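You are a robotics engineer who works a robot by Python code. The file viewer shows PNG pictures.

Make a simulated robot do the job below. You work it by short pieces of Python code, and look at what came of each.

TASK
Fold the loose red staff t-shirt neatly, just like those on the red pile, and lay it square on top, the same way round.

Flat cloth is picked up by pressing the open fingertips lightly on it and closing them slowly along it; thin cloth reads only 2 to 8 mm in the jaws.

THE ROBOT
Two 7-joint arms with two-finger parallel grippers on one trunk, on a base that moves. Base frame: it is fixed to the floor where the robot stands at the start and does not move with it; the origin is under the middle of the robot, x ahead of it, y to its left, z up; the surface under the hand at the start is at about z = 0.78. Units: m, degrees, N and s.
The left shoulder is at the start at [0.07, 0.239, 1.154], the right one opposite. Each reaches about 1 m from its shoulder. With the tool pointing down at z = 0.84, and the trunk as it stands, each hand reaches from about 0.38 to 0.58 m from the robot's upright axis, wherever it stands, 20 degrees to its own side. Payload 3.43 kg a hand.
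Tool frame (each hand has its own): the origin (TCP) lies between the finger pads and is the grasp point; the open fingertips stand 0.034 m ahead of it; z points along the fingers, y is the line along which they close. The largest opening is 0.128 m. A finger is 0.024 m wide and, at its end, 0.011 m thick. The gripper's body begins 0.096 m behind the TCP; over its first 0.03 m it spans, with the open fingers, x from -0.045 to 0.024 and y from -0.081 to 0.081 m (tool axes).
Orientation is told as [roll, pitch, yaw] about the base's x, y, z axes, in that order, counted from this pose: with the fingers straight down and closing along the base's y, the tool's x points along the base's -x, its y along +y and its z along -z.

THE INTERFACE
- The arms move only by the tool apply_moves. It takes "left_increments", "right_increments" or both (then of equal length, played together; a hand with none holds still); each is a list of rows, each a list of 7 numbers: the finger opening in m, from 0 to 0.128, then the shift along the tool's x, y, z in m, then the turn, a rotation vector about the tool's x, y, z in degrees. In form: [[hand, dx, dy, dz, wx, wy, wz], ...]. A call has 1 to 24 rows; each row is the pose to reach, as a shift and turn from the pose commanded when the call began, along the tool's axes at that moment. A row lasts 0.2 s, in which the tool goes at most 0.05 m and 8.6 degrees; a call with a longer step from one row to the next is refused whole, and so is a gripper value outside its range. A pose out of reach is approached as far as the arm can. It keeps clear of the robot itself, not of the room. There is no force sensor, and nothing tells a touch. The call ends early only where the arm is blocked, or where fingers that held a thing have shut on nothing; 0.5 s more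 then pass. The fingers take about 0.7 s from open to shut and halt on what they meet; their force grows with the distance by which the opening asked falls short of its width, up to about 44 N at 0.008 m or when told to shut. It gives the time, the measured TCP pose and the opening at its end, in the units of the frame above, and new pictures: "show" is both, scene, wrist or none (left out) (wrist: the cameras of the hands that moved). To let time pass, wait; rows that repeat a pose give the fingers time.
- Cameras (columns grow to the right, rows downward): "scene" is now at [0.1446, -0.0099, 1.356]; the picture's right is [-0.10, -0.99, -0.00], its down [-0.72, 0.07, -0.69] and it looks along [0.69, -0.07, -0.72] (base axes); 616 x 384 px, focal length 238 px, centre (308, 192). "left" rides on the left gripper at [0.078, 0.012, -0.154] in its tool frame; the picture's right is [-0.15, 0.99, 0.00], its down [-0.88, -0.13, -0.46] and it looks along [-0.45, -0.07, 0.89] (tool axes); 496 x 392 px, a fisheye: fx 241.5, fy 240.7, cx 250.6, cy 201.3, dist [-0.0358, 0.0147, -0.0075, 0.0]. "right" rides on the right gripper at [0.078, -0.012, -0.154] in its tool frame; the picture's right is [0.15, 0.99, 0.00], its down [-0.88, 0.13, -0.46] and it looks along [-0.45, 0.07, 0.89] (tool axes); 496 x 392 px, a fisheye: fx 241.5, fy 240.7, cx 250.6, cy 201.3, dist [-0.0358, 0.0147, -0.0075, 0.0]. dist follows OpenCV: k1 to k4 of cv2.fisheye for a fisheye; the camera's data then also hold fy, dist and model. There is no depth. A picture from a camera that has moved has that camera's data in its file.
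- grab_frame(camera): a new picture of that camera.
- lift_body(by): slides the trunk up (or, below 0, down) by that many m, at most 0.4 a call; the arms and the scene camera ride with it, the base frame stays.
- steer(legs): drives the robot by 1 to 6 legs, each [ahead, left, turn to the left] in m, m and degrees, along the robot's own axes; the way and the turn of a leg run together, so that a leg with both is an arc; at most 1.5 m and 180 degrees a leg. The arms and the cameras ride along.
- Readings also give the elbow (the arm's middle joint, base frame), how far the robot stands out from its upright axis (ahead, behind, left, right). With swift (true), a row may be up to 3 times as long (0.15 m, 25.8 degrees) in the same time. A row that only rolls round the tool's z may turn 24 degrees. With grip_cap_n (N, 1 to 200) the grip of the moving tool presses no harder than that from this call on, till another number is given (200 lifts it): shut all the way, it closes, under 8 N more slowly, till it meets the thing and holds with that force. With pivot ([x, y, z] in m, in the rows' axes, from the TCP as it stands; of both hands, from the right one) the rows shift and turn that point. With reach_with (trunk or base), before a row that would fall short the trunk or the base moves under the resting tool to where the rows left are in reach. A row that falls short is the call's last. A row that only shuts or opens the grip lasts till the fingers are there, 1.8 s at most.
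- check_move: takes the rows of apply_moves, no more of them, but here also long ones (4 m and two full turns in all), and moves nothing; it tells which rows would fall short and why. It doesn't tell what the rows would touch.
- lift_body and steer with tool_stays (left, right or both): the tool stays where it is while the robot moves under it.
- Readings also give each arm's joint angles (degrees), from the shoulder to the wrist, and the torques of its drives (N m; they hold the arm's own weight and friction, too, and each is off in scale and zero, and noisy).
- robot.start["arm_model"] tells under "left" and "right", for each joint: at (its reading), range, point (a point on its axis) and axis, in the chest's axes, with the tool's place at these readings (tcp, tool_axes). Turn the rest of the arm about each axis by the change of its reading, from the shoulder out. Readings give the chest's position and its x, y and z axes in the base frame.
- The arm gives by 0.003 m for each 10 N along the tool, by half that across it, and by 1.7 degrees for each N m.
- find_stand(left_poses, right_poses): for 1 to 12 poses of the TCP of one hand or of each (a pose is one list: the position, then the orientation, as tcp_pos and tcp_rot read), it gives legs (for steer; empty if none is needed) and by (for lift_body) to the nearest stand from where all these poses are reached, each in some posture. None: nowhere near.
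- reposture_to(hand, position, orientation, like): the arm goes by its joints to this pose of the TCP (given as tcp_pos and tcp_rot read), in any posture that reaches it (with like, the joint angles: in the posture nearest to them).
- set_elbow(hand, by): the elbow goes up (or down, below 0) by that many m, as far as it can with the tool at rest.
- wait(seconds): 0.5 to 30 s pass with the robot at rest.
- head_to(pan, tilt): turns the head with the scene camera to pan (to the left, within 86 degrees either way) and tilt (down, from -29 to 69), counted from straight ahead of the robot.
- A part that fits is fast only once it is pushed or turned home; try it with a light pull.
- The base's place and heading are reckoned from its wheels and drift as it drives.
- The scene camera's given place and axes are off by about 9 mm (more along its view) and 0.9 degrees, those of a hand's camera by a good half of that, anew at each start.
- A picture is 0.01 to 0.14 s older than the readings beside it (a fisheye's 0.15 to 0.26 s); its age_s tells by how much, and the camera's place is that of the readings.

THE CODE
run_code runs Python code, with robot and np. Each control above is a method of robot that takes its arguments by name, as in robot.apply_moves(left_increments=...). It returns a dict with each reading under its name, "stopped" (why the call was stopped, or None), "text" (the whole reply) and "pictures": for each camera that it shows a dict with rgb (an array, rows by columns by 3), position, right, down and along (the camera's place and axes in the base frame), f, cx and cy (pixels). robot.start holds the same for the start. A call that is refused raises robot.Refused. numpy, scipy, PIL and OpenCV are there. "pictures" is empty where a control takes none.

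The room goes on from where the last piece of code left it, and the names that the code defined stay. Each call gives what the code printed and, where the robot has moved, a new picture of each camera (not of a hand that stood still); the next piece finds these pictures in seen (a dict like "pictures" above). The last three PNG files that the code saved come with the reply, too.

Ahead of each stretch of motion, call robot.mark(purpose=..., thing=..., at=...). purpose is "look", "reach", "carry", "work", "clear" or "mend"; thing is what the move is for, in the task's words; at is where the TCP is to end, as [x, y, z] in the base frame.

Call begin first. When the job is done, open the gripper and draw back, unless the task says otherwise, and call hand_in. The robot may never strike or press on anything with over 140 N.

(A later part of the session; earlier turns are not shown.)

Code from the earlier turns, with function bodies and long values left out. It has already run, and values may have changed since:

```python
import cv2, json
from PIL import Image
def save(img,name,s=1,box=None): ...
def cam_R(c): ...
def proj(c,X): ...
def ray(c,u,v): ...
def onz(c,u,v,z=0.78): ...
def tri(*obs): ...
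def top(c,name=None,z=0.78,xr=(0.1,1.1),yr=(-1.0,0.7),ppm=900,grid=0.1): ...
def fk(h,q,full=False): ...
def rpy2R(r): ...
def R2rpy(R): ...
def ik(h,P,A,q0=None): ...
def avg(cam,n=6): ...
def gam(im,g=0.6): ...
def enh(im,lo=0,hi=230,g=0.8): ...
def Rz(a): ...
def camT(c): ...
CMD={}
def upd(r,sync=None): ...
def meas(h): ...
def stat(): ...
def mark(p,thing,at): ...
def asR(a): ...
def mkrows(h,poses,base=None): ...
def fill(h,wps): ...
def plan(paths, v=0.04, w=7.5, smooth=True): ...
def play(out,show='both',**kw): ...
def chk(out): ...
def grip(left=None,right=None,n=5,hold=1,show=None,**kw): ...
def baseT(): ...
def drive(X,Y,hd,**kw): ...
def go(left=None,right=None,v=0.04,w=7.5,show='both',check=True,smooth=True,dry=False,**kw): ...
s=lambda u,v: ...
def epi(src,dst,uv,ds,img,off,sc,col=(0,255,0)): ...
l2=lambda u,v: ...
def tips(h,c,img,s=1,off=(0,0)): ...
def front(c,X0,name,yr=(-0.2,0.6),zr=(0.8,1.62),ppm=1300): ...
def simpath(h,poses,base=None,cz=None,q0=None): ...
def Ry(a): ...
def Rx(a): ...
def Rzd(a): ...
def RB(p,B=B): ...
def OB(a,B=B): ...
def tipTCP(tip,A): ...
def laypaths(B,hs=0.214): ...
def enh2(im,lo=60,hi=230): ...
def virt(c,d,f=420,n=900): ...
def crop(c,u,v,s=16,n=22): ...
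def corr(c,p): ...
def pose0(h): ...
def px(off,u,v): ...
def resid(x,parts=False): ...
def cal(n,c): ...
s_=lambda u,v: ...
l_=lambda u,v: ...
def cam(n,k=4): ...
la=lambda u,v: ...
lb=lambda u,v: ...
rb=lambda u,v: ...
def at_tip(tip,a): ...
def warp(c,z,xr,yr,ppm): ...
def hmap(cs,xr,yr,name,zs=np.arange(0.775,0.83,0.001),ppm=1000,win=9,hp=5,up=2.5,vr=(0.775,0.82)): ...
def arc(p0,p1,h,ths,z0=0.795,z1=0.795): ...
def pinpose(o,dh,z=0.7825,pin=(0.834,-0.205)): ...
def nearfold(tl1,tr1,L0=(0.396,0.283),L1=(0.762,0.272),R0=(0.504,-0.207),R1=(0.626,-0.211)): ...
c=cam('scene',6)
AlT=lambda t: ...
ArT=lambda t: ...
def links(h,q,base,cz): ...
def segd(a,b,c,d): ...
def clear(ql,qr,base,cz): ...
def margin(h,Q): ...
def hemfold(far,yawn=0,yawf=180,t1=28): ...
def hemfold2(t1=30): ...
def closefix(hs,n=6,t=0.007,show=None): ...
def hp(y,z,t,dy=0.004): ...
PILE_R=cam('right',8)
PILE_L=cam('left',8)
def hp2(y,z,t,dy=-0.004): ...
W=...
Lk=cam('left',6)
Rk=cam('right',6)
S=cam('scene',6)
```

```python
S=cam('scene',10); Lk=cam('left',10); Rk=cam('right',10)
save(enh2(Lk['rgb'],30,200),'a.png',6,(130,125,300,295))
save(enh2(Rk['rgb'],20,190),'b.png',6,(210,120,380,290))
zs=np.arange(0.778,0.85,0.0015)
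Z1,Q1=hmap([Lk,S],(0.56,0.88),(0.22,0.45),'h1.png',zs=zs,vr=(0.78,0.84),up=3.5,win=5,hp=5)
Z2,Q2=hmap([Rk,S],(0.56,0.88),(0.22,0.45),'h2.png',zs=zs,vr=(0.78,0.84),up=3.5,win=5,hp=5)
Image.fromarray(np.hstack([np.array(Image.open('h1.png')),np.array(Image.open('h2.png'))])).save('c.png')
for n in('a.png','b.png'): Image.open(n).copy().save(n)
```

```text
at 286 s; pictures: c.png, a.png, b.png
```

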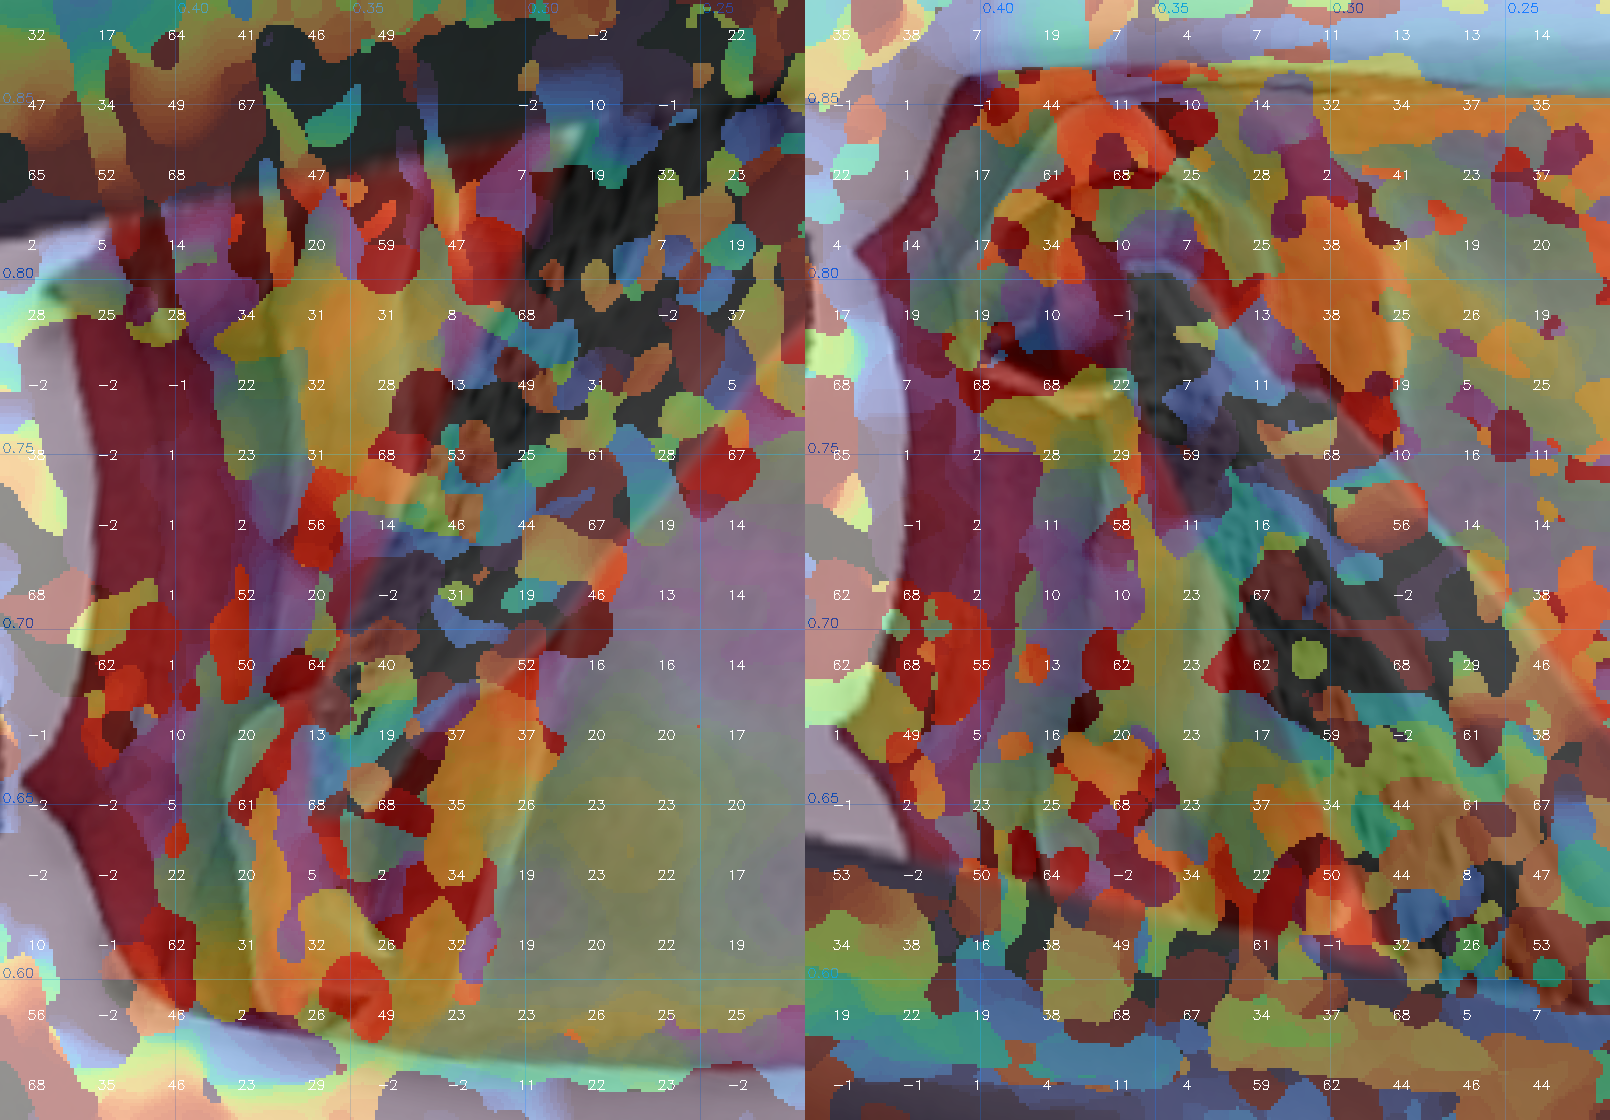

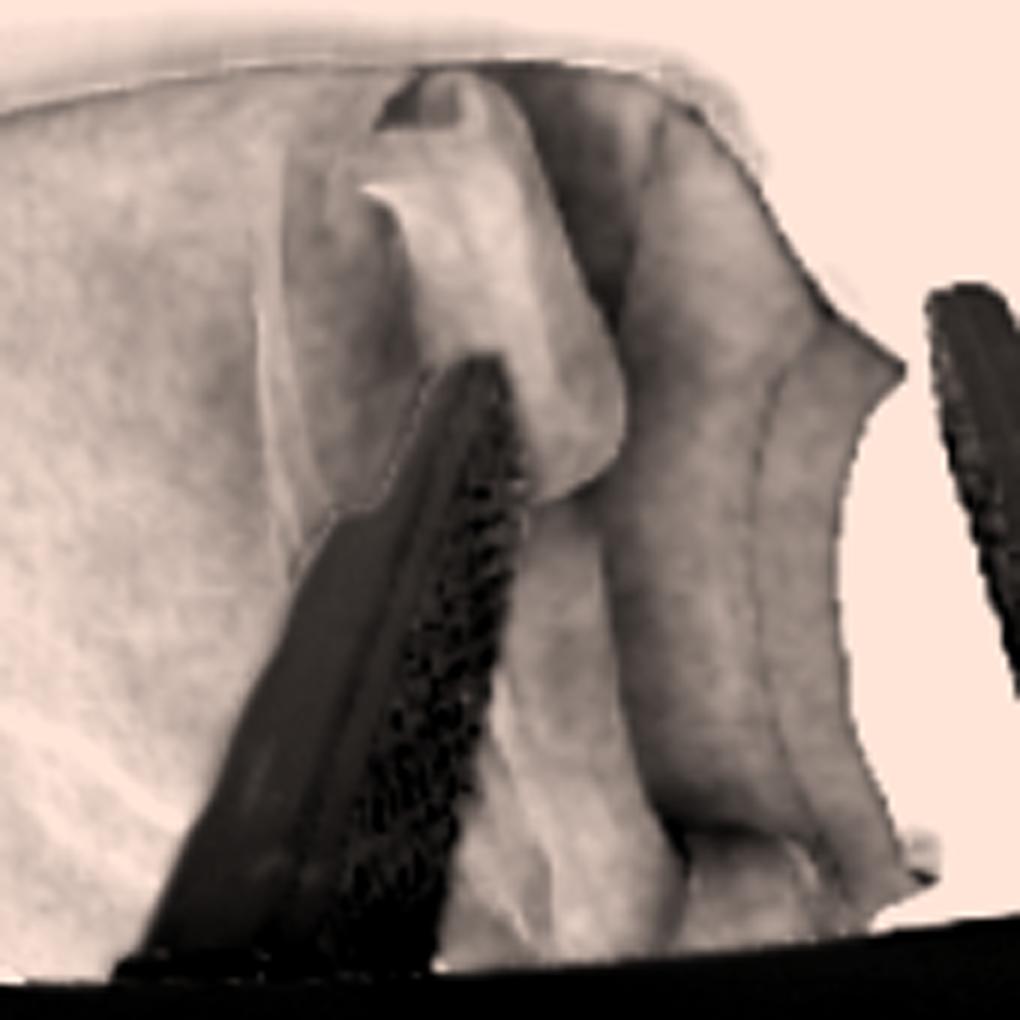

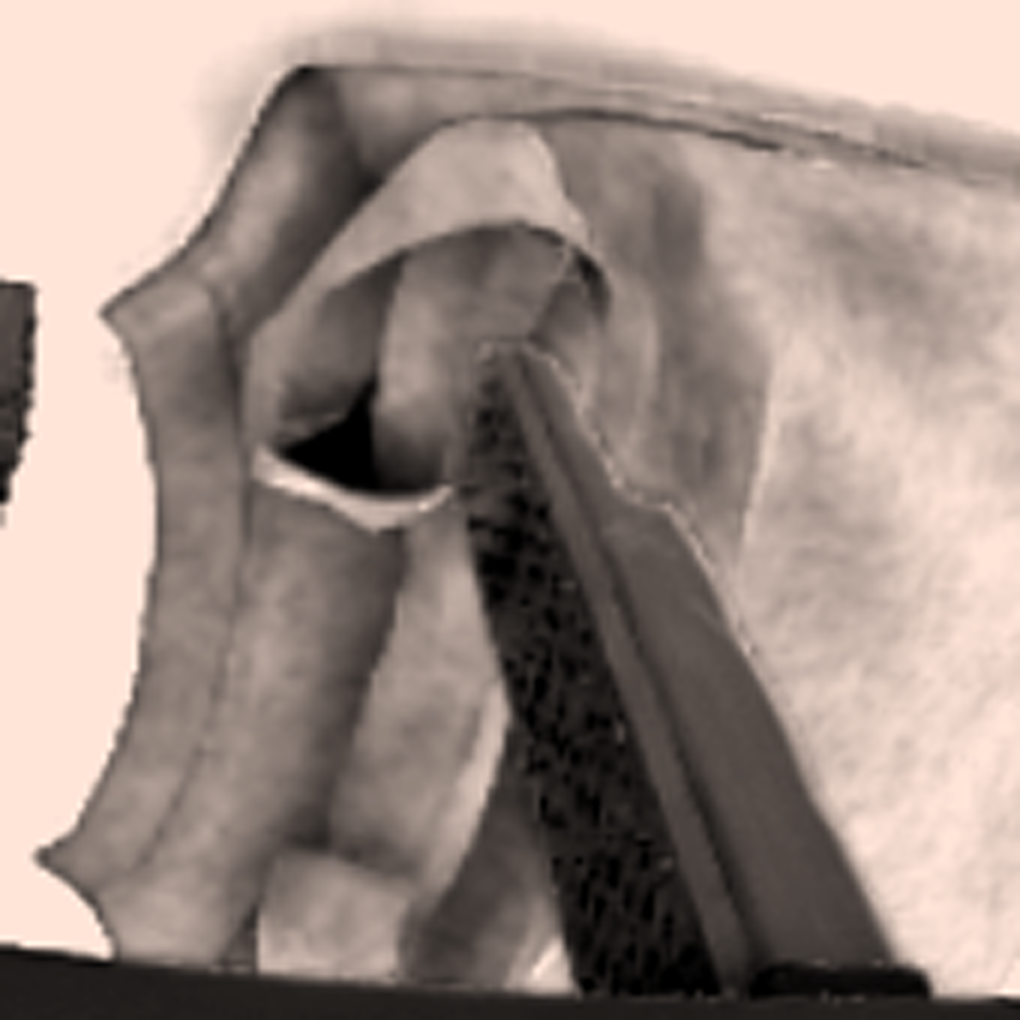

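```python
def pin2(o,dh,z,pin,yaw,sgn=1):
    # pin finger on the -Y side (sgn=1) or +Y side (sgn=-1); pin = its outer corner
    th=np.degrees(np.arcsin(dh/(o+0.011))); A=Rx(sgn*th)@asR([0,0,yaw])
    yv=A[:,1] if A[1,1]*sgn>0 else -A[:,1]
    return (np.array([*pin,z])-0.034*A[:,2]+(o/2+0.011)*yv,A,o)
pn=(0.618,0.278); pf=(0.822,0.274)
mark('mend','hem of the red t-shirt: unroll it',[0.619,0.35,0.825])
Wl=[pin2(0.03,0.001,0.872,(0.62,0.33),-1),pin2(0.014,0.004,0.835,pn,-1),pin2(0.014,0.0045,0.803,pn,-1),pin2(0.014,0.0045,0.788,pn,-1)]
Wr=[pin2(0.03,0.001,0.872,(0.823,0.33),179),pin2(0.014,0.004,0.835,pf,179),pin2(0.014,0.0045,0.803,pf,179),pin2(0.014,0.0045,0.788,pf,179)]
go(left=Wl,right=Wr,v=[0.04,0.035,0.025,0.01],show=None); stat()
os_=np.linspace(0.014,0.126,11)[1:]; dh=np.interp(os_,[0.014,0.05,0.09,0.126],[0.0045,0.007,0.006,0.002])
out={'left':[pin2(o,d,0.788,pn,-1) for o,d in zip(os_,dh)],'right':[pin2(o,d,0.788,pf,179) for o,d in zip(os_,dh)]}
assert chk(out); play(out,None); stat()
Lk=cam('left',6); Rk=cam('right',6); S=cam('scene',6)
save(gam(S['rgb'],0.7),'b.png',5,(220,130,440,300))
Image.fromarray(np.hstack([cv2.resize(gam(c['rgb'],0.6)[60:300,90:410],None,fx=2.5,fy=2.5,interpolation=cv2.INTER_CUBIC) for c in(Lk,Rk)])).save('a.png')
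```

```text
8 rows: every row is in reach
left P [0.6183 0.2863 0.826 ] rpy [10.4  0.1 -0.8] w 0.0135 err [-0.     -0.0033  0.0013] q [87, 8, -103, 119, -96, 89, -73] elb [0.69 0.57 1.13]
right P [0.8227 0.2811 0.8262] rpy [-1.030e+01 -1.000e-01  1.791e+02] w 0.0138 err [ 0.0004 -0.0044  0.0015] q [87, 22, -100, 94, -91, 69, 76] elb [ 0.71 -0.07  1.13]
base [0.207 0.266] 4.1 chest z 1.1552 head [4.9, 51.9] t 287.5 stopped None
10 rows: every row is in reach
left P [0.6194 0.3475 0.8241] rpy [ 0.6 -0.2 -1.2] w 0.1258 err [ 0.0001 -0.004   0.001 ] q [86, 23, -102, 128, -102, 82, -78] elb [0.66 0.67 1.12]
right P [0.8238 0.3423 0.8241] rpy [ -0.6   0.2 179. ] w 0.1261 err [ 0.0005 -0.0052  0.001 ] q [89, 9, -102, 84, -90, 76, 80] elb [0.72 0.02 1.14]
base [0.207 0.266] 4.1 chest z 1.155 head [4.9, 51.9] t 290.1 stopped None
at 290 s; pictures: scene, right, left, b.png, a.png
```

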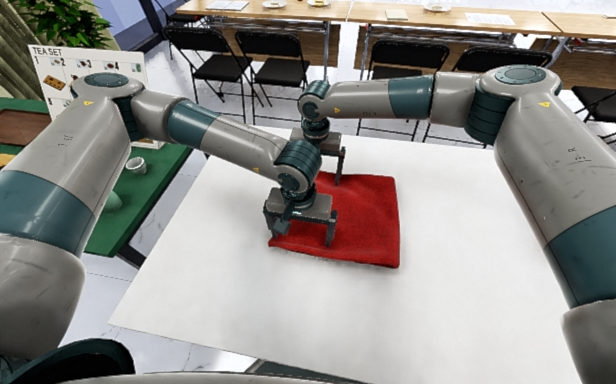

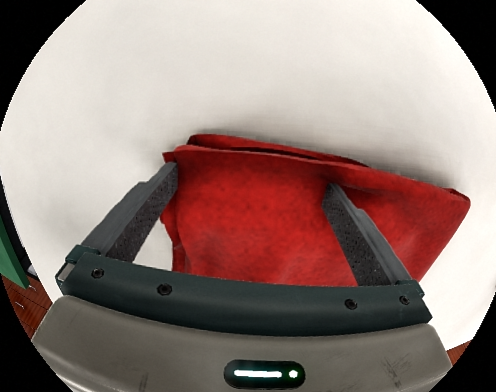

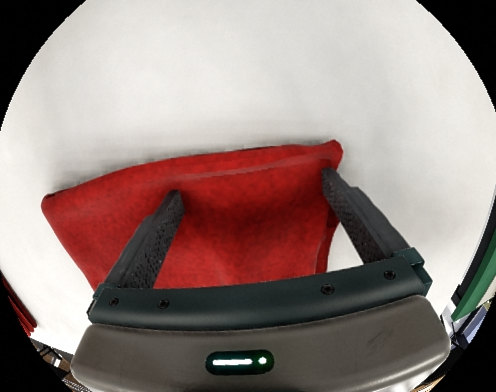

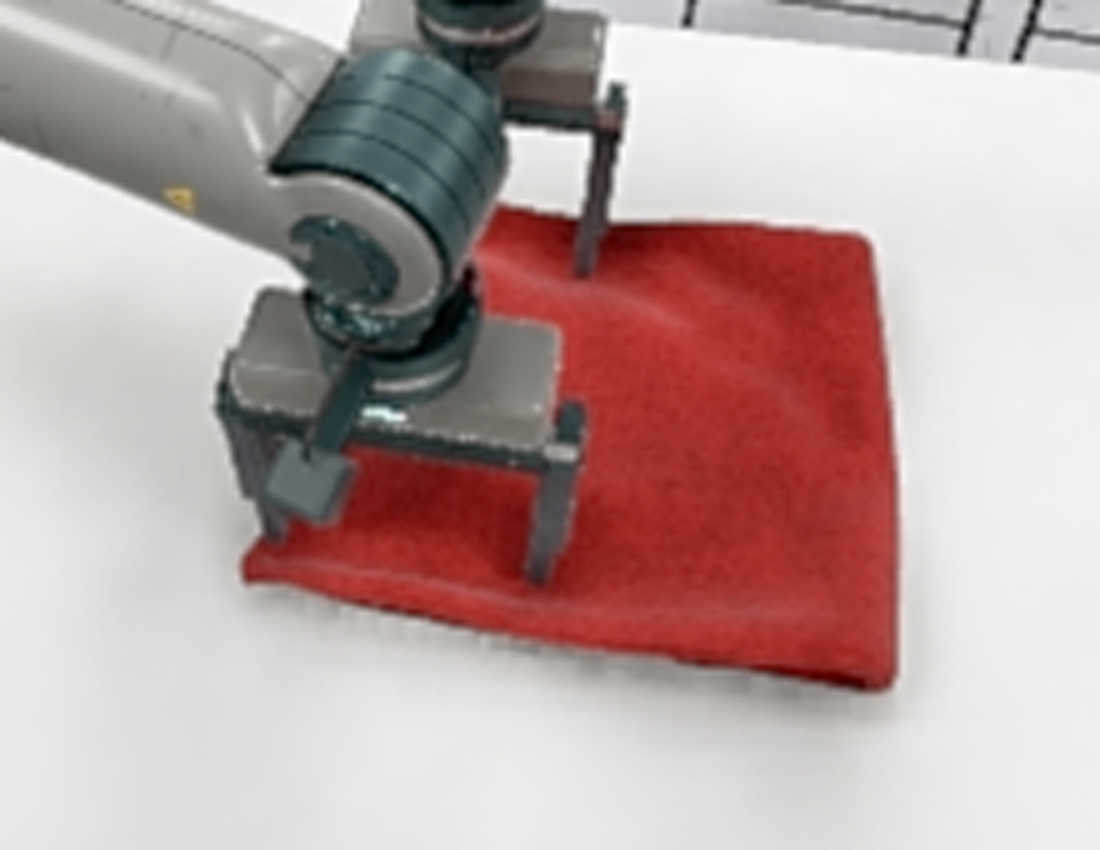

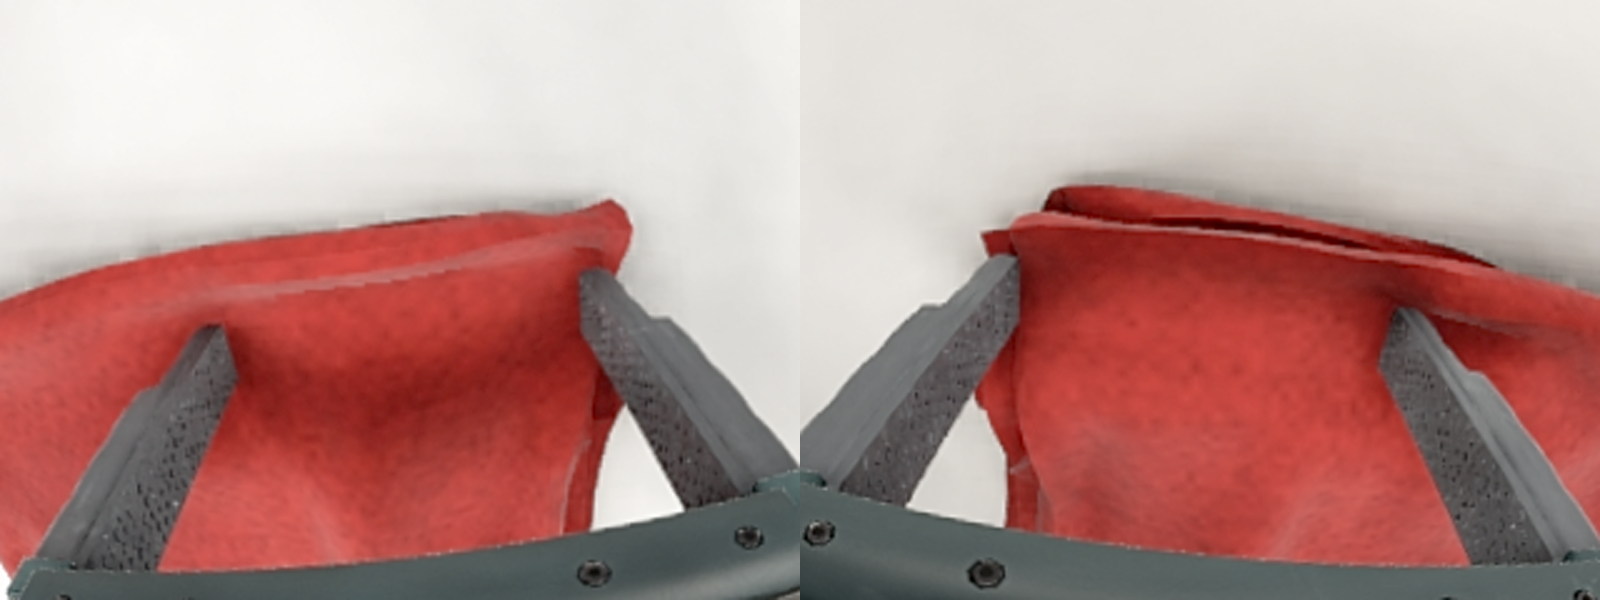

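```python
mark('reach','open end of the folded red t-shirt',[0.62,0.39,0.885])
PL,A1,_=CMD['left']; PR,A2,_=CMD['right']
go(left=[(PL+[0,0.001,0.028],A1,0.126),at_tip([0.62,0.385,0.85],[0,0,-1])+(0.09,)],right=[(PR+[0,0.001,0.028],A2,0.126),at_tip([0.822,0.382,0.85],[0,0,179])+(0.09,)],v=[0.015,0.025],show=None); stat()
Lk=cam('left',8); Rk=cam('right',8); S=cam('scene',8)
save(gam(S['rgb'],0.7),'b.png',5,(220,130,440,300))
Image.fromarray(gam(np.hstack([top(Lk,z=0.793,xr=(0.54,0.9),yr=(0.05,0.48),ppm=1800,grid=0.05),top(Rk,z=0.793,xr=(0.54,0.9),yr=(0.05,0.48),ppm=1800,grid=0.05)]),0.7)).save('a.png')
Image.fromarray(np.hstack([cv2.resize(enh2(c['rgb'],30,200)[110:290,150:350],None,fx=4,fy=4,interpolation=cv2.INTER_CUBIC) for c in(Lk,Rk)])).save('c.png')
```

```text
4 rows: every row is in reach
left P [0.6194 0.3844 0.8839] rpy [ 0.1 -0.1 -1.2] w 0.09 err [-0.0006 -0.0006 -0.0001] q [92, 29, -98, 133, -94, 84, -82] elb [0.64 0.72 1.16]
right P [0.8216 0.3808 0.8838] rpy [1.00e-01 1.00e-01 1.79e+02] w 0.0897 err [-0.0004 -0.0012 -0.0002] q [93, 4, -100, 80, -86, 81, 80] elb [0.72 0.06 1.17]
base [0.207 0.266] 4.1 chest z 1.1566 head [4.9, 51.9] t 292.3 stopped None
at 292 s; pictures: scene, right, left, b.png, a.png, c.png
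```

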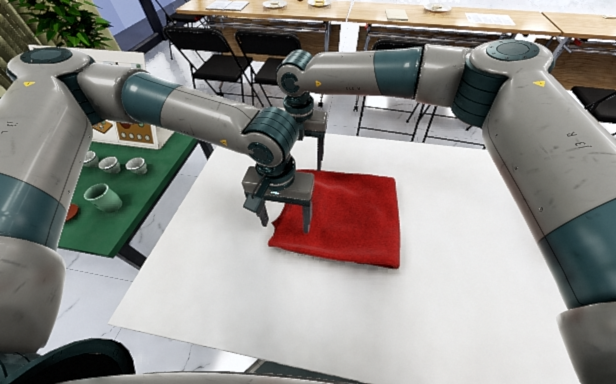

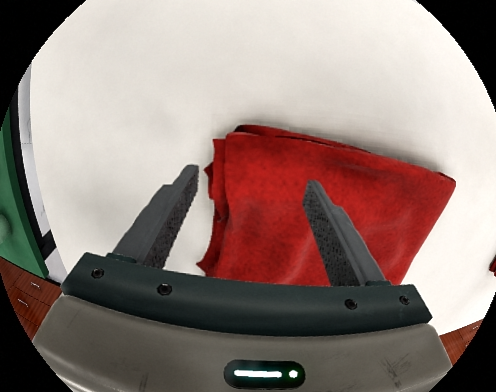

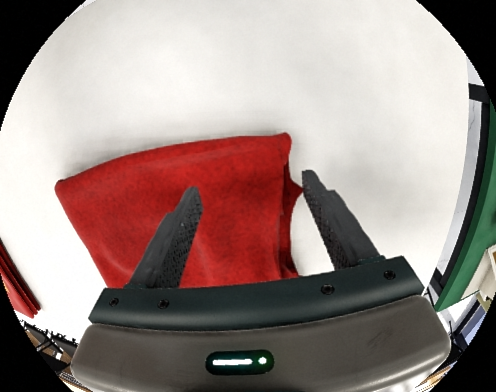

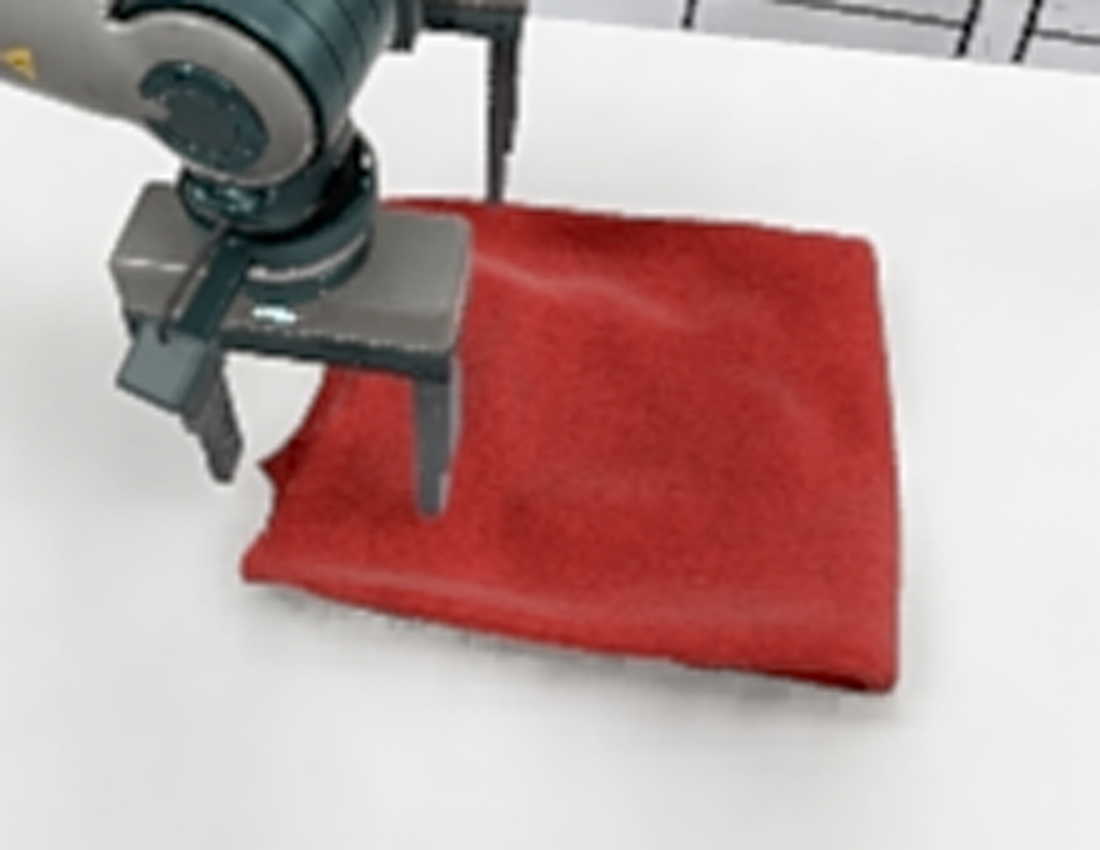

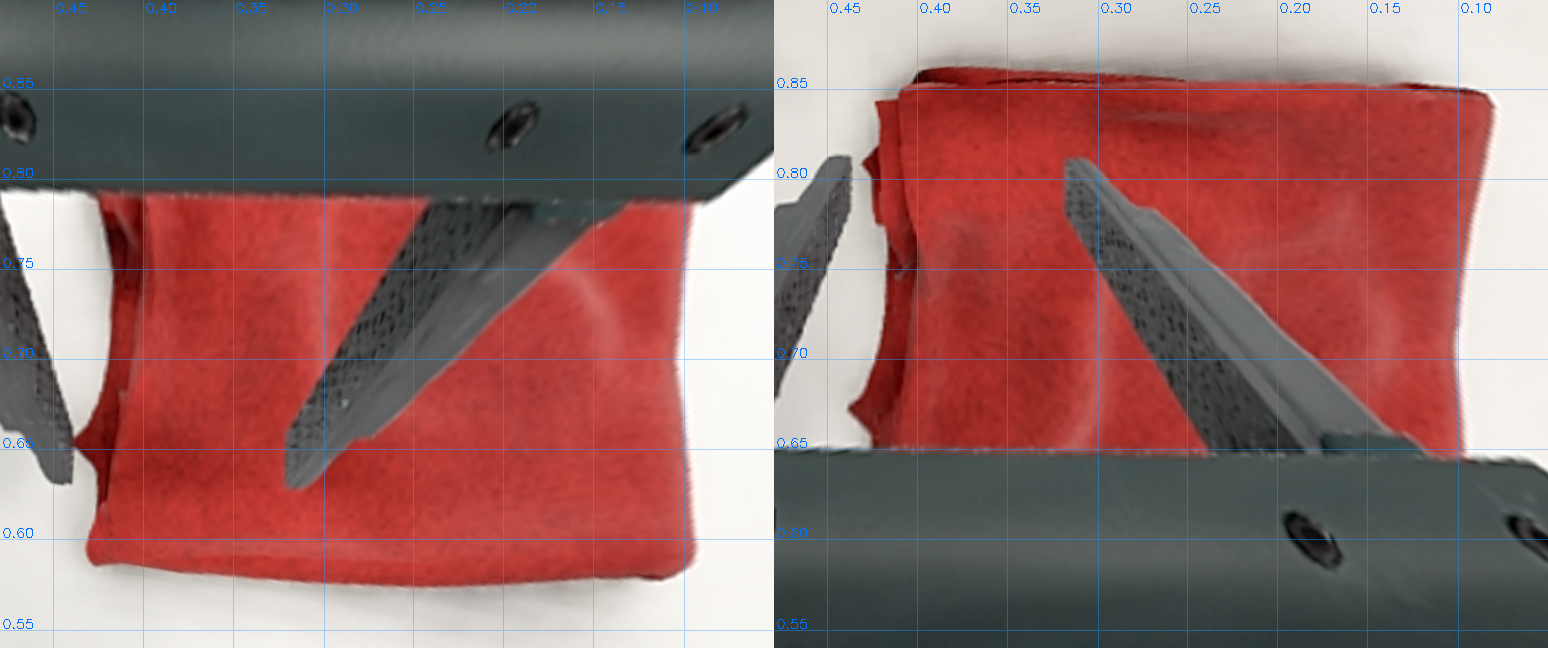

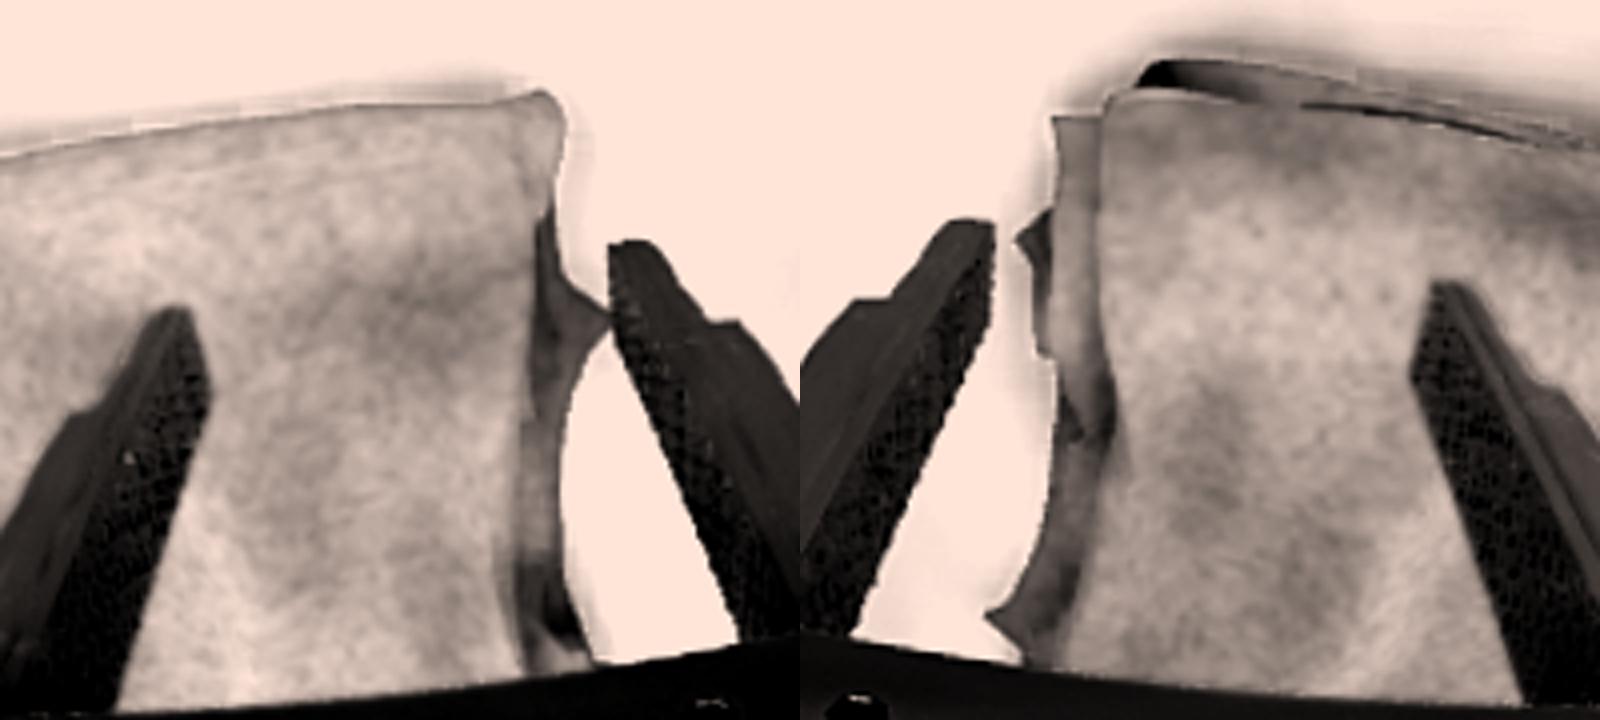

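```python
print(c['position'] if 'position' in c else c.keys())
save(gam(c['rgb'],0.7),'a.png',2.4)
top(c,'b.png',z=0.02,xr=(-0.1,1.0),yr=(-1.5,1.0),ppm=550,grid=0.1)
Image.fromarray(np.hstack([cv2.resize(gam(PILE_R['rgb'],0.7)[95:250,320:475],None,fx=5,fy=5,interpolation=cv2.INTER_CUBIC),cv2.resize(gam(PILE_L['rgb'],0.7)[145:300,45:200],None,fx=5,fy=5,interpolation=cv2.INTER_CUBIC)])).save('c.png')
```

```text
[0.12156246 0.01583528 1.34954521]
at 292 s; pictures: a.png, b.png, c.png
```

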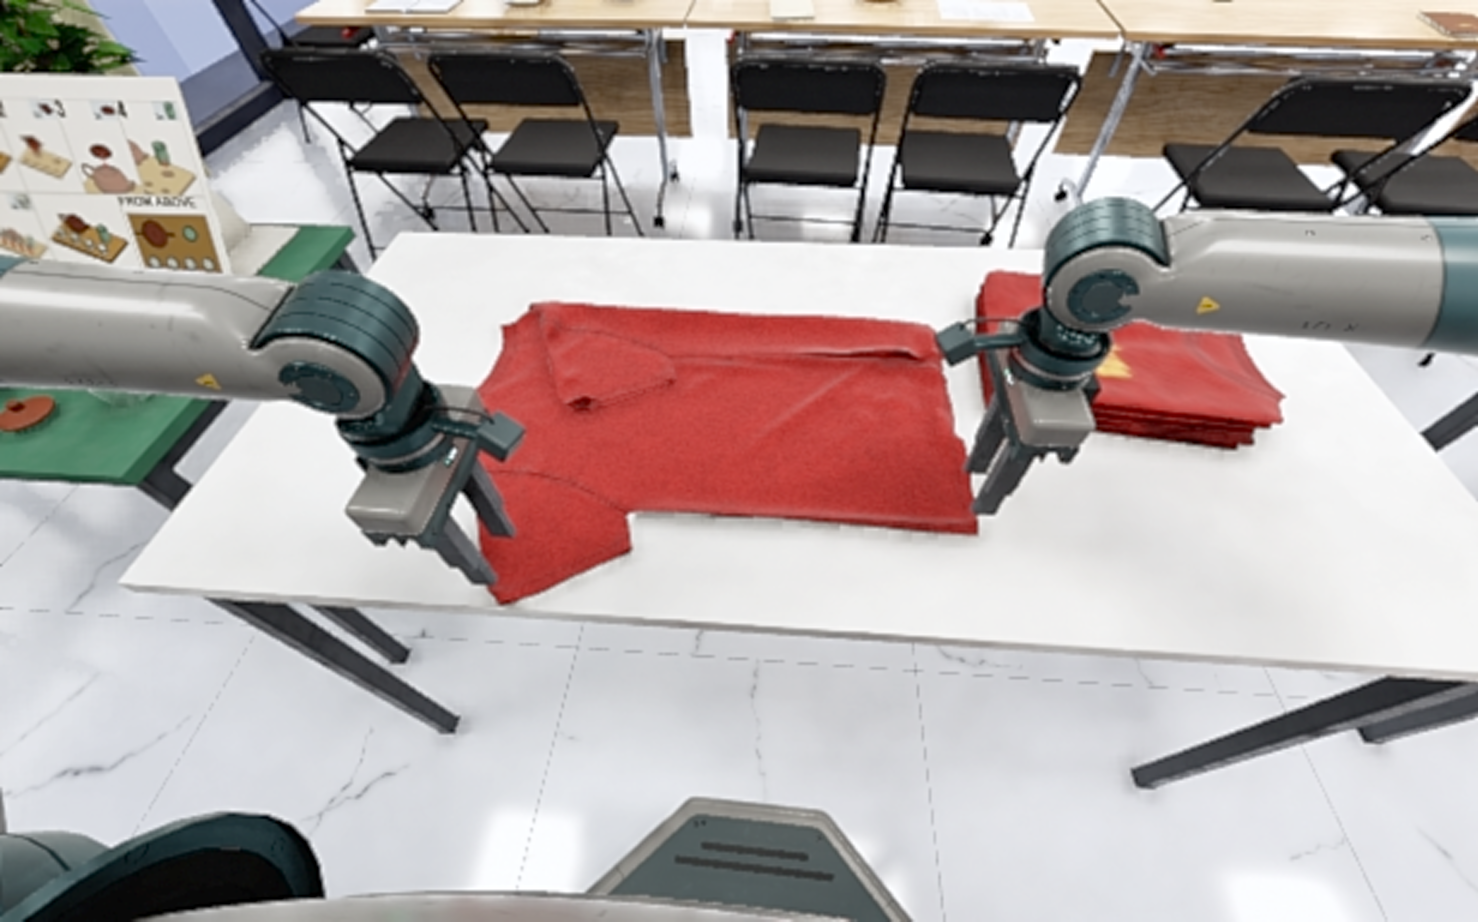

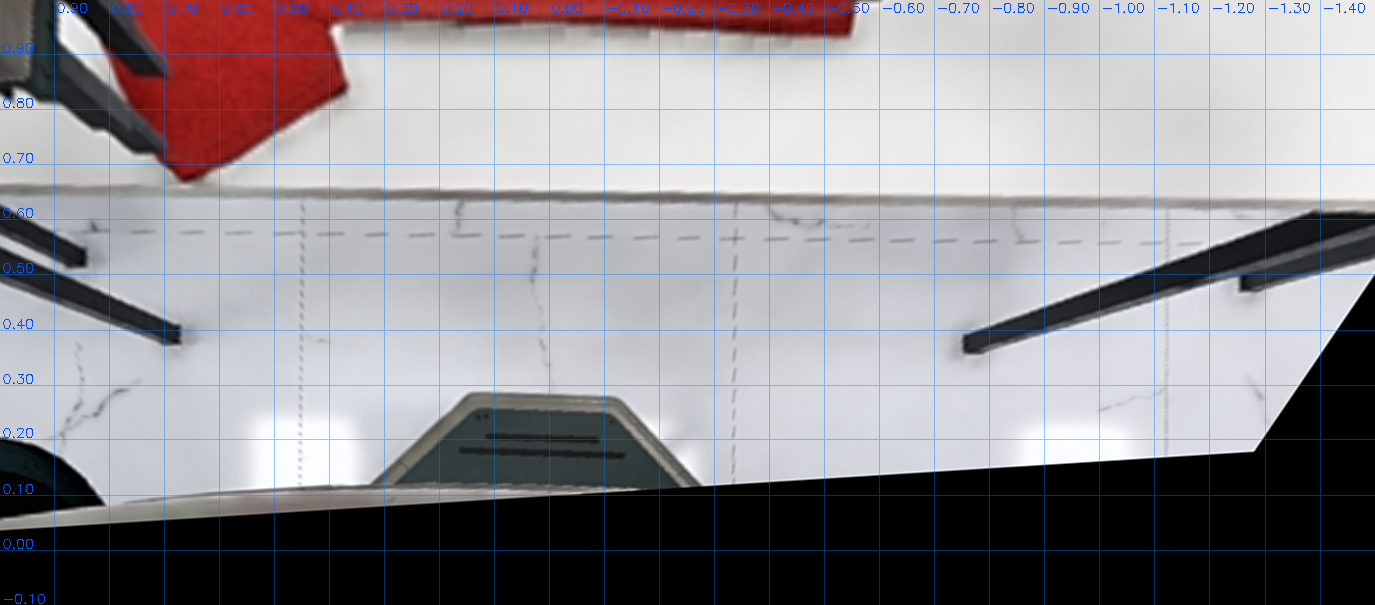

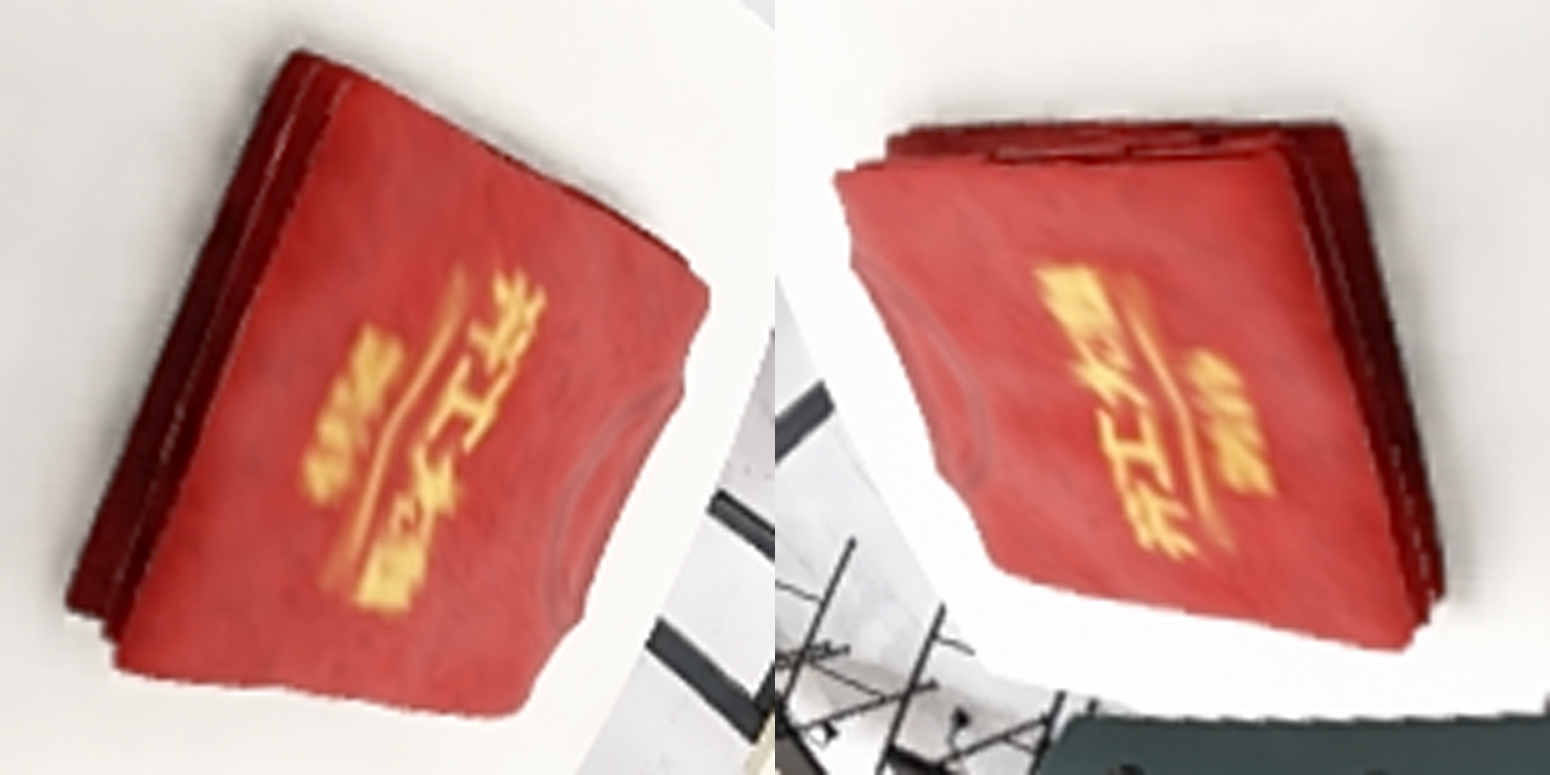

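```python
pr=lambda x,y:(PILE_R,320+x/5,95+y/5); pl_=lambda x,y:(PILE_L,45+(x-775)/5,145+y/5)
pts={'near fold':(pr(115,665),pl_(1283,150)),'far fold':(pr(350,80),pl_(1405,652)),'near sh':(pr(520,712),pl_(835,173)),'far sh':(pr(710,293),pl_(995,568)),'near tip':(pr(583,617),pl_(852,265)),'far tip':(pr(683,397),pl_(938,470))}
for k,v_ in pts.items(): print(k,*tri(*v_))
u=np.array([-np.sin(np.radians(5.5)),-np.cos(np.radians(5.5))]); n_=np.array([-u[1],u[0]]); F0=np.array([0.778,-0.29])
def dp(s,z,t,F=F0,u=u,half=0.0965,yaw=-5.5):
    n_=np.array([-u[1],u[0]]); m=F+u*s; Rt=Rzd(yaw)@Rx(t)
    return at_tip([*(m-n_*half),z],Rt@asR([0,0,0])),at_tip([*(m+n_*half),z],Rt@asR([0,0,180]))
Wd=[dp(-0.01,1.12,0),dp(0.0,1.07,3),dp(0.10,1.0,14),dp(0.19,0.92,24),dp(0.255,0.86,30),dp(0.32,0.87,20),dp(0.2,0.835,-11),dp(0.27,0.835,0)]
for B_,cz in [((0.18,-0.40,-12),1.2),((0.18,-0.42,-8),1.2),((0.16,-0.44,-6),1.2),((0.18,-0.40,-12),1.24),((0.2,-0.38,-16),1.2),((0.14,-0.46,-4),1.2)]:
    E,Q=simpath('left',[w[0] for w in Wd],B_,cz,[100,20,-90,110,-80,85,-75]); E2,Q2=simpath('right',[w[1] for w in Wd],B_,cz,[100,20,-97,90,-80,90,75])
    leg=Rzd(-B_[2])@np.array([0.355-B_[0],-0.755-B_[1],0])
    print(B_,cz,E.round(2),E2.round(2),np.round([clear(a,b,B_,cz) for a,b in zip(Q,Q2)],3),'leg',leg.round(2),round((leg[0]-leg[1]-0.43)*.707,3))
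    print('    ',Q[0].round(),Q[4].round(),Q2[0].round(),Q2[4].round())
```

```text
near fold [ 0.6476 -0.2779  0.8276] [0.0037 0.0037]
far fold [ 0.9083 -0.3064  0.8337] [0.0014 0.0014]
near sh [ 0.6158 -0.5958  0.8314] [0.0042 0.0042]
far sh [ 0.8824 -0.6185  0.8324] [0.0019 0.0019]
near tip [ 0.6743 -0.6346  0.8202] [0.0037 0.0037]
far tip [ 0.8191 -0.6489  0.8184] [0.0035 0.0035]
(0.18, -0.4, -12) 1.2 [0. 0. 0. 0. 0. 0. 0. 0.] [0.19 0.09 0.   0.   0.   0.   0.   0.  ] [0.032 0.029 0.035 0.025 0.006 0.004 0.035 0.029] leg [ 0.24 -0.31  0.  ] 0.089
     [115.  49. -90. 122. -65.  98. -99.] [  85.   -6. -102.   86.  -89.  108.  -81.] [108. -20. -90.  40. -75.  89.  54.] [ 78.  24. -86.  75. -77.  66.  39.]
(0.18, -0.42, -8) 1.2 [0. 0. 0. 0. 0. 0. 0. 0.] [0.14 0.03 0.   0.   0.   0.   0.   0.  ] [0.032 0.028 0.044 0.034 0.018 0.015 0.044 0.038] leg [ 0.22 -0.31  0.  ] 0.069
     [ 115.   47.  -90.  119.  -66.   97. -103.] [  86.   -8. -103.   86.  -89.  107.  -83.] [108. -20. -90.  36. -76.  93.  55.] [ 77.  29. -85.  80. -79.  65.  44.]
(0.16, -0.44, -6) 1.2 [0. 0. 0. 0. 0. 0. 0. 0.] [0.19 0.09 0.   0.   0.   0.   0.   0.  ] [0.03  0.026 0.039 0.033 0.018 0.016 0.039 0.036] leg [ 0.23 -0.29  0.  ] 0.063
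     [ 113.   46.  -90.  115.  -68.   99. -109.] [  88.   -8. -104.   85.  -89.  106.  -87.] [107. -20. -90.  33. -77.  90.  54.] [ 78.  28. -85.  77. -79.  65.  43.]
(0.18, -0.4, -12) 1.24 [0. 0. 0. 0. 0. 0. 0. 0.] [0.16 0.07 0.   0.   0.   0.   0.   0.  ] [0.033 0.03  0.036 0.024 0.004 0.002 0.034 0.029] leg [ 0.24 -0.31  0.  ] 0.089
     [114.  50. -95. 124. -69.  93. -99.] [  82.   -6. -104.   84.  -92.  106.  -82.] [104. -20. -90.  41. -78.  88.  55.] [ 74.  23. -85.  73. -80.  65.  37.]
(0.2, -0.38, -16) 1.2 [0. 0. 0. 0. 0. 0. 0. 0.] [0.19 0.09 0.   0.   0.   0.   0.   0.  ] [ 0.035  0.032  0.035  0.023  0.002 -0.001  0.036  0.027] leg [ 0.25 -0.32  0.  ] 0.099
     [118.  51. -91. 127. -63.  96. -93.] [  87.   -5. -103.   88.  -85.  106.  -76.] [109. -20. -90.  45. -73.  88.  56.] [ 78.  22. -87.  76. -76.  67.  37.]
(0.14, -0.46, -4) 1.2 [0. 0. 0. 0. 0. 0. 0. 0.] [0.25 0.15 0.   0.   0.   0.   0.   0.  ] [0.027 0.023 0.034 0.031 0.018 0.016 0.033 0.033] leg [ 0.24 -0.28  0.  ] 0.06
     [ 111.   45.  -88.  110.  -70.  100. -114.] [  86.   -7. -102.   83.  -93.  108.  -91.] [106. -20. -90.  30. -78.  87.  53.] [ 78.  27. -85.  74. -79.  64.  43.]
at 292 s; pictures: none, as the robot has not moved
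```

```python
Wd=[dp(-0.015,1.125,0),dp(0.0,1.07,2),dp(0.10,1.0,10),dp(0.19,0.92,18),dp(0.255,0.86,24),dp(0.32,0.87,14),dp(0.2,0.835,-11),dp(0.27,0.835,0)]
for B_,cz in [((0.2,-0.38,-2),1.2),((0.2,-0.39,-5),1.2),((0.19,-0.41,0),1.2),((0.18,-0.42,-2),1.2),((0.21,-0.36,-5),1.2),((0.2,-0.39,-4),1.25)]:
    E,Q=simpath('left',[w[0] for w in Wd],B_,cz,[100,20,-90,110,-80,85,-75]); E2,Q2=simpath('right',[w[1] for w in Wd],B_,cz,[100,20,-97,90,-80,90,75])
    leg=Rzd(-B_[2])@np.array([0.355-B_[0],-0.755-B_[1],0])
    print(B_,cz,E.round(2),E2.round(2),np.round([clear(a,b,B_,cz) for a,b in zip(Q,Q2)],3),'leg',leg.round(2),round((leg[0]-leg[1]-0.43)*.707,3))
    print('    ',Q[0].round(),Q[4].round(),Q2[0].round(),Q2[4].round())
```

```text
(0.2, -0.38, -2) 1.2 [0. 0. 0. 0. 0. 0. 0. 0.] [0. 0. 0. 0. 0. 0. 0. 0.] [0.046 0.052 0.055 0.046 0.029 0.026 0.056 0.047] leg [ 0.17 -0.37  0.  ] 0.076
     [ 112.   35.  -85.  116.  -66.   97. -100.] [  85.  -17. -100.   80.  -92.  105.  -86.] [108.  -8. -90.  48. -75. 100.  61.] [ 81.  41. -91.  91. -81.  64.  49.]
(0.2, -0.39, -5) 1.2 [0. 0. 0. 0. 0. 0. 0. 0.] [0. 0. 0. 0. 0. 0. 0. 0.] [0.037 0.046 0.052 0.044 0.028 0.025 0.053 0.045] leg [ 0.19 -0.35  0.  ] 0.075
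     [112.  40. -85. 119. -66.  98. -99.] [ 84. -12. -99.  85. -92. 106. -82.] [108. -16. -90.  39. -75. 100.  57.] [ 81.  36. -90.  88. -82.  66.  49.]
(0.19, -0.41, 0) 1.2 [0. 0. 0. 0. 0. 0. 0. 0.] [0. 0. 0. 0. 0. 0. 0. 0.] [0.041 0.05  0.056 0.049 0.034 0.031 0.057 0.05 ] leg [ 0.16 -0.34  0.  ] 0.057
     [ 112.   36.  -86.  114.  -67.   97. -105.] [  85.  -15. -100.   83.  -92.  105.  -87.] [108. -12. -91.  41. -75. 100.  59.] [ 80.  40. -90.  91. -83.  65.  52.]
(0.18, -0.42, -2) 1.2 [0. 0. 0. 0. 0. 0. 0. 0.] [0.01 0.   0.   0.   0.   0.   0.   0.  ] [0.021 0.04  0.052 0.046 0.031 0.028 0.052 0.046] leg [ 0.19 -0.33  0.  ] 0.06
     [ 112.   40.  -87.  115.  -67.   98. -106.] [  86.  -11. -101.   85.  -91.  103.  -86.] [107. -20. -90.  26. -77. 102.  51.] [ 80.  35. -88.  87. -83.  66.  51.]
(0.21, -0.36, -5) 1.2 [0. 0. 0. 0. 0. 0. 0. 0.] [0. 0. 0. 0. 0. 0. 0. 0.] [0.046 0.051 0.053 0.042 0.024 0.021 0.054 0.043] leg [ 0.18 -0.38  0.  ] 0.092
     [112.  36. -84. 119. -65.  97. -95.] [ 84. -16. -98.  80. -92. 106. -83.] [108.  -9. -90.  50. -74.  99.  61.] [ 81.  39. -90.  90. -81.  66.  47.]
(0.2, -0.39, -4) 1.25 [0. 0. 0. 0. 0. 0. 0. 0.] [0. 0. 0. 0. 0. 0. 0. 0.] [0.045 0.05  0.054 0.045 0.028 0.026 0.053 0.046] leg [ 0.18 -0.35  0.  ] 0.073
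     [109.  39. -89. 122. -71.  93. -98.] [ 77. -13. -99.  82. -99. 107. -85.] [104. -12. -91.  47. -77.  96.  61.] [ 77.  36. -91.  87. -84.  62.  48.]
at 292 s; pictures: none, as the robot has not moved
```

```python
def pin3(o,dh,z,root,yaw,og=None):
    # inner (-Y) finger's face at root; the outer (+Y) finger is dh lower
    th=-np.degrees(np.arcsin(dh/(o+0.011))); A=Rx(th)@asR([0,0,yaw]); yv=A[:,1] if A[1,1]>0 else -A[:,1]
    return (np.array([*root,z])-0.034*A[:,2]+(o/2)*yv,A,o if og is None else og)
rn=(0.625,0.352); rf=(0.819,0.347); o0=0.057; dh=0.003; zc=0.7865
mark('reach','open end of the folded red t-shirt',[0.625,0.362,0.82])
go(left=[pin3(o0,dh,0.815,rn,-1.5),pin3(o0,dh,zc,rn,-1.5)],right=[pin3(o0,dh,0.815,rf,178.5),pin3(o0,dh,zc,rf,178.5)],v=[0.018,0.011],show=None); stat()
Lk=cam('left',3); Rk=cam('right',3)
A_=np.hstack([cv2.resize(gam(c_['rgb'],0.6)[110:250,150:350],None,fx=3.5,fy=3.5,interpolation=cv2.INTER_CUBIC) for c_ in(Lk,Rk)])
Image.fromarray(A_).save('a.png')
```

```text
5 rows: every row is in reach
left P [0.6255 0.3808 0.8222] rpy [-2.4  0.  -1.4] w 0.0567 err [-0.0002 -0.0012  0.003 ] q [85, 30, -102, 130, -103, 79, -84] elb [0.63 0.72 1.12]
right P [0.8197 0.3752 0.8225] rpy [  2.2   0.  178.4] w 0.0564 err [-0.0001 -0.0017  0.0033] q [88, 3, -103, 78, -90, 79, 80] elb [0.72 0.07 1.14]
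base [0.207 0.266] 4.1 chest z 1.1557 head [4.9, 51.9] t 293.9 stopped None
at 294 s; pictures: scene, right, left, a.png
```

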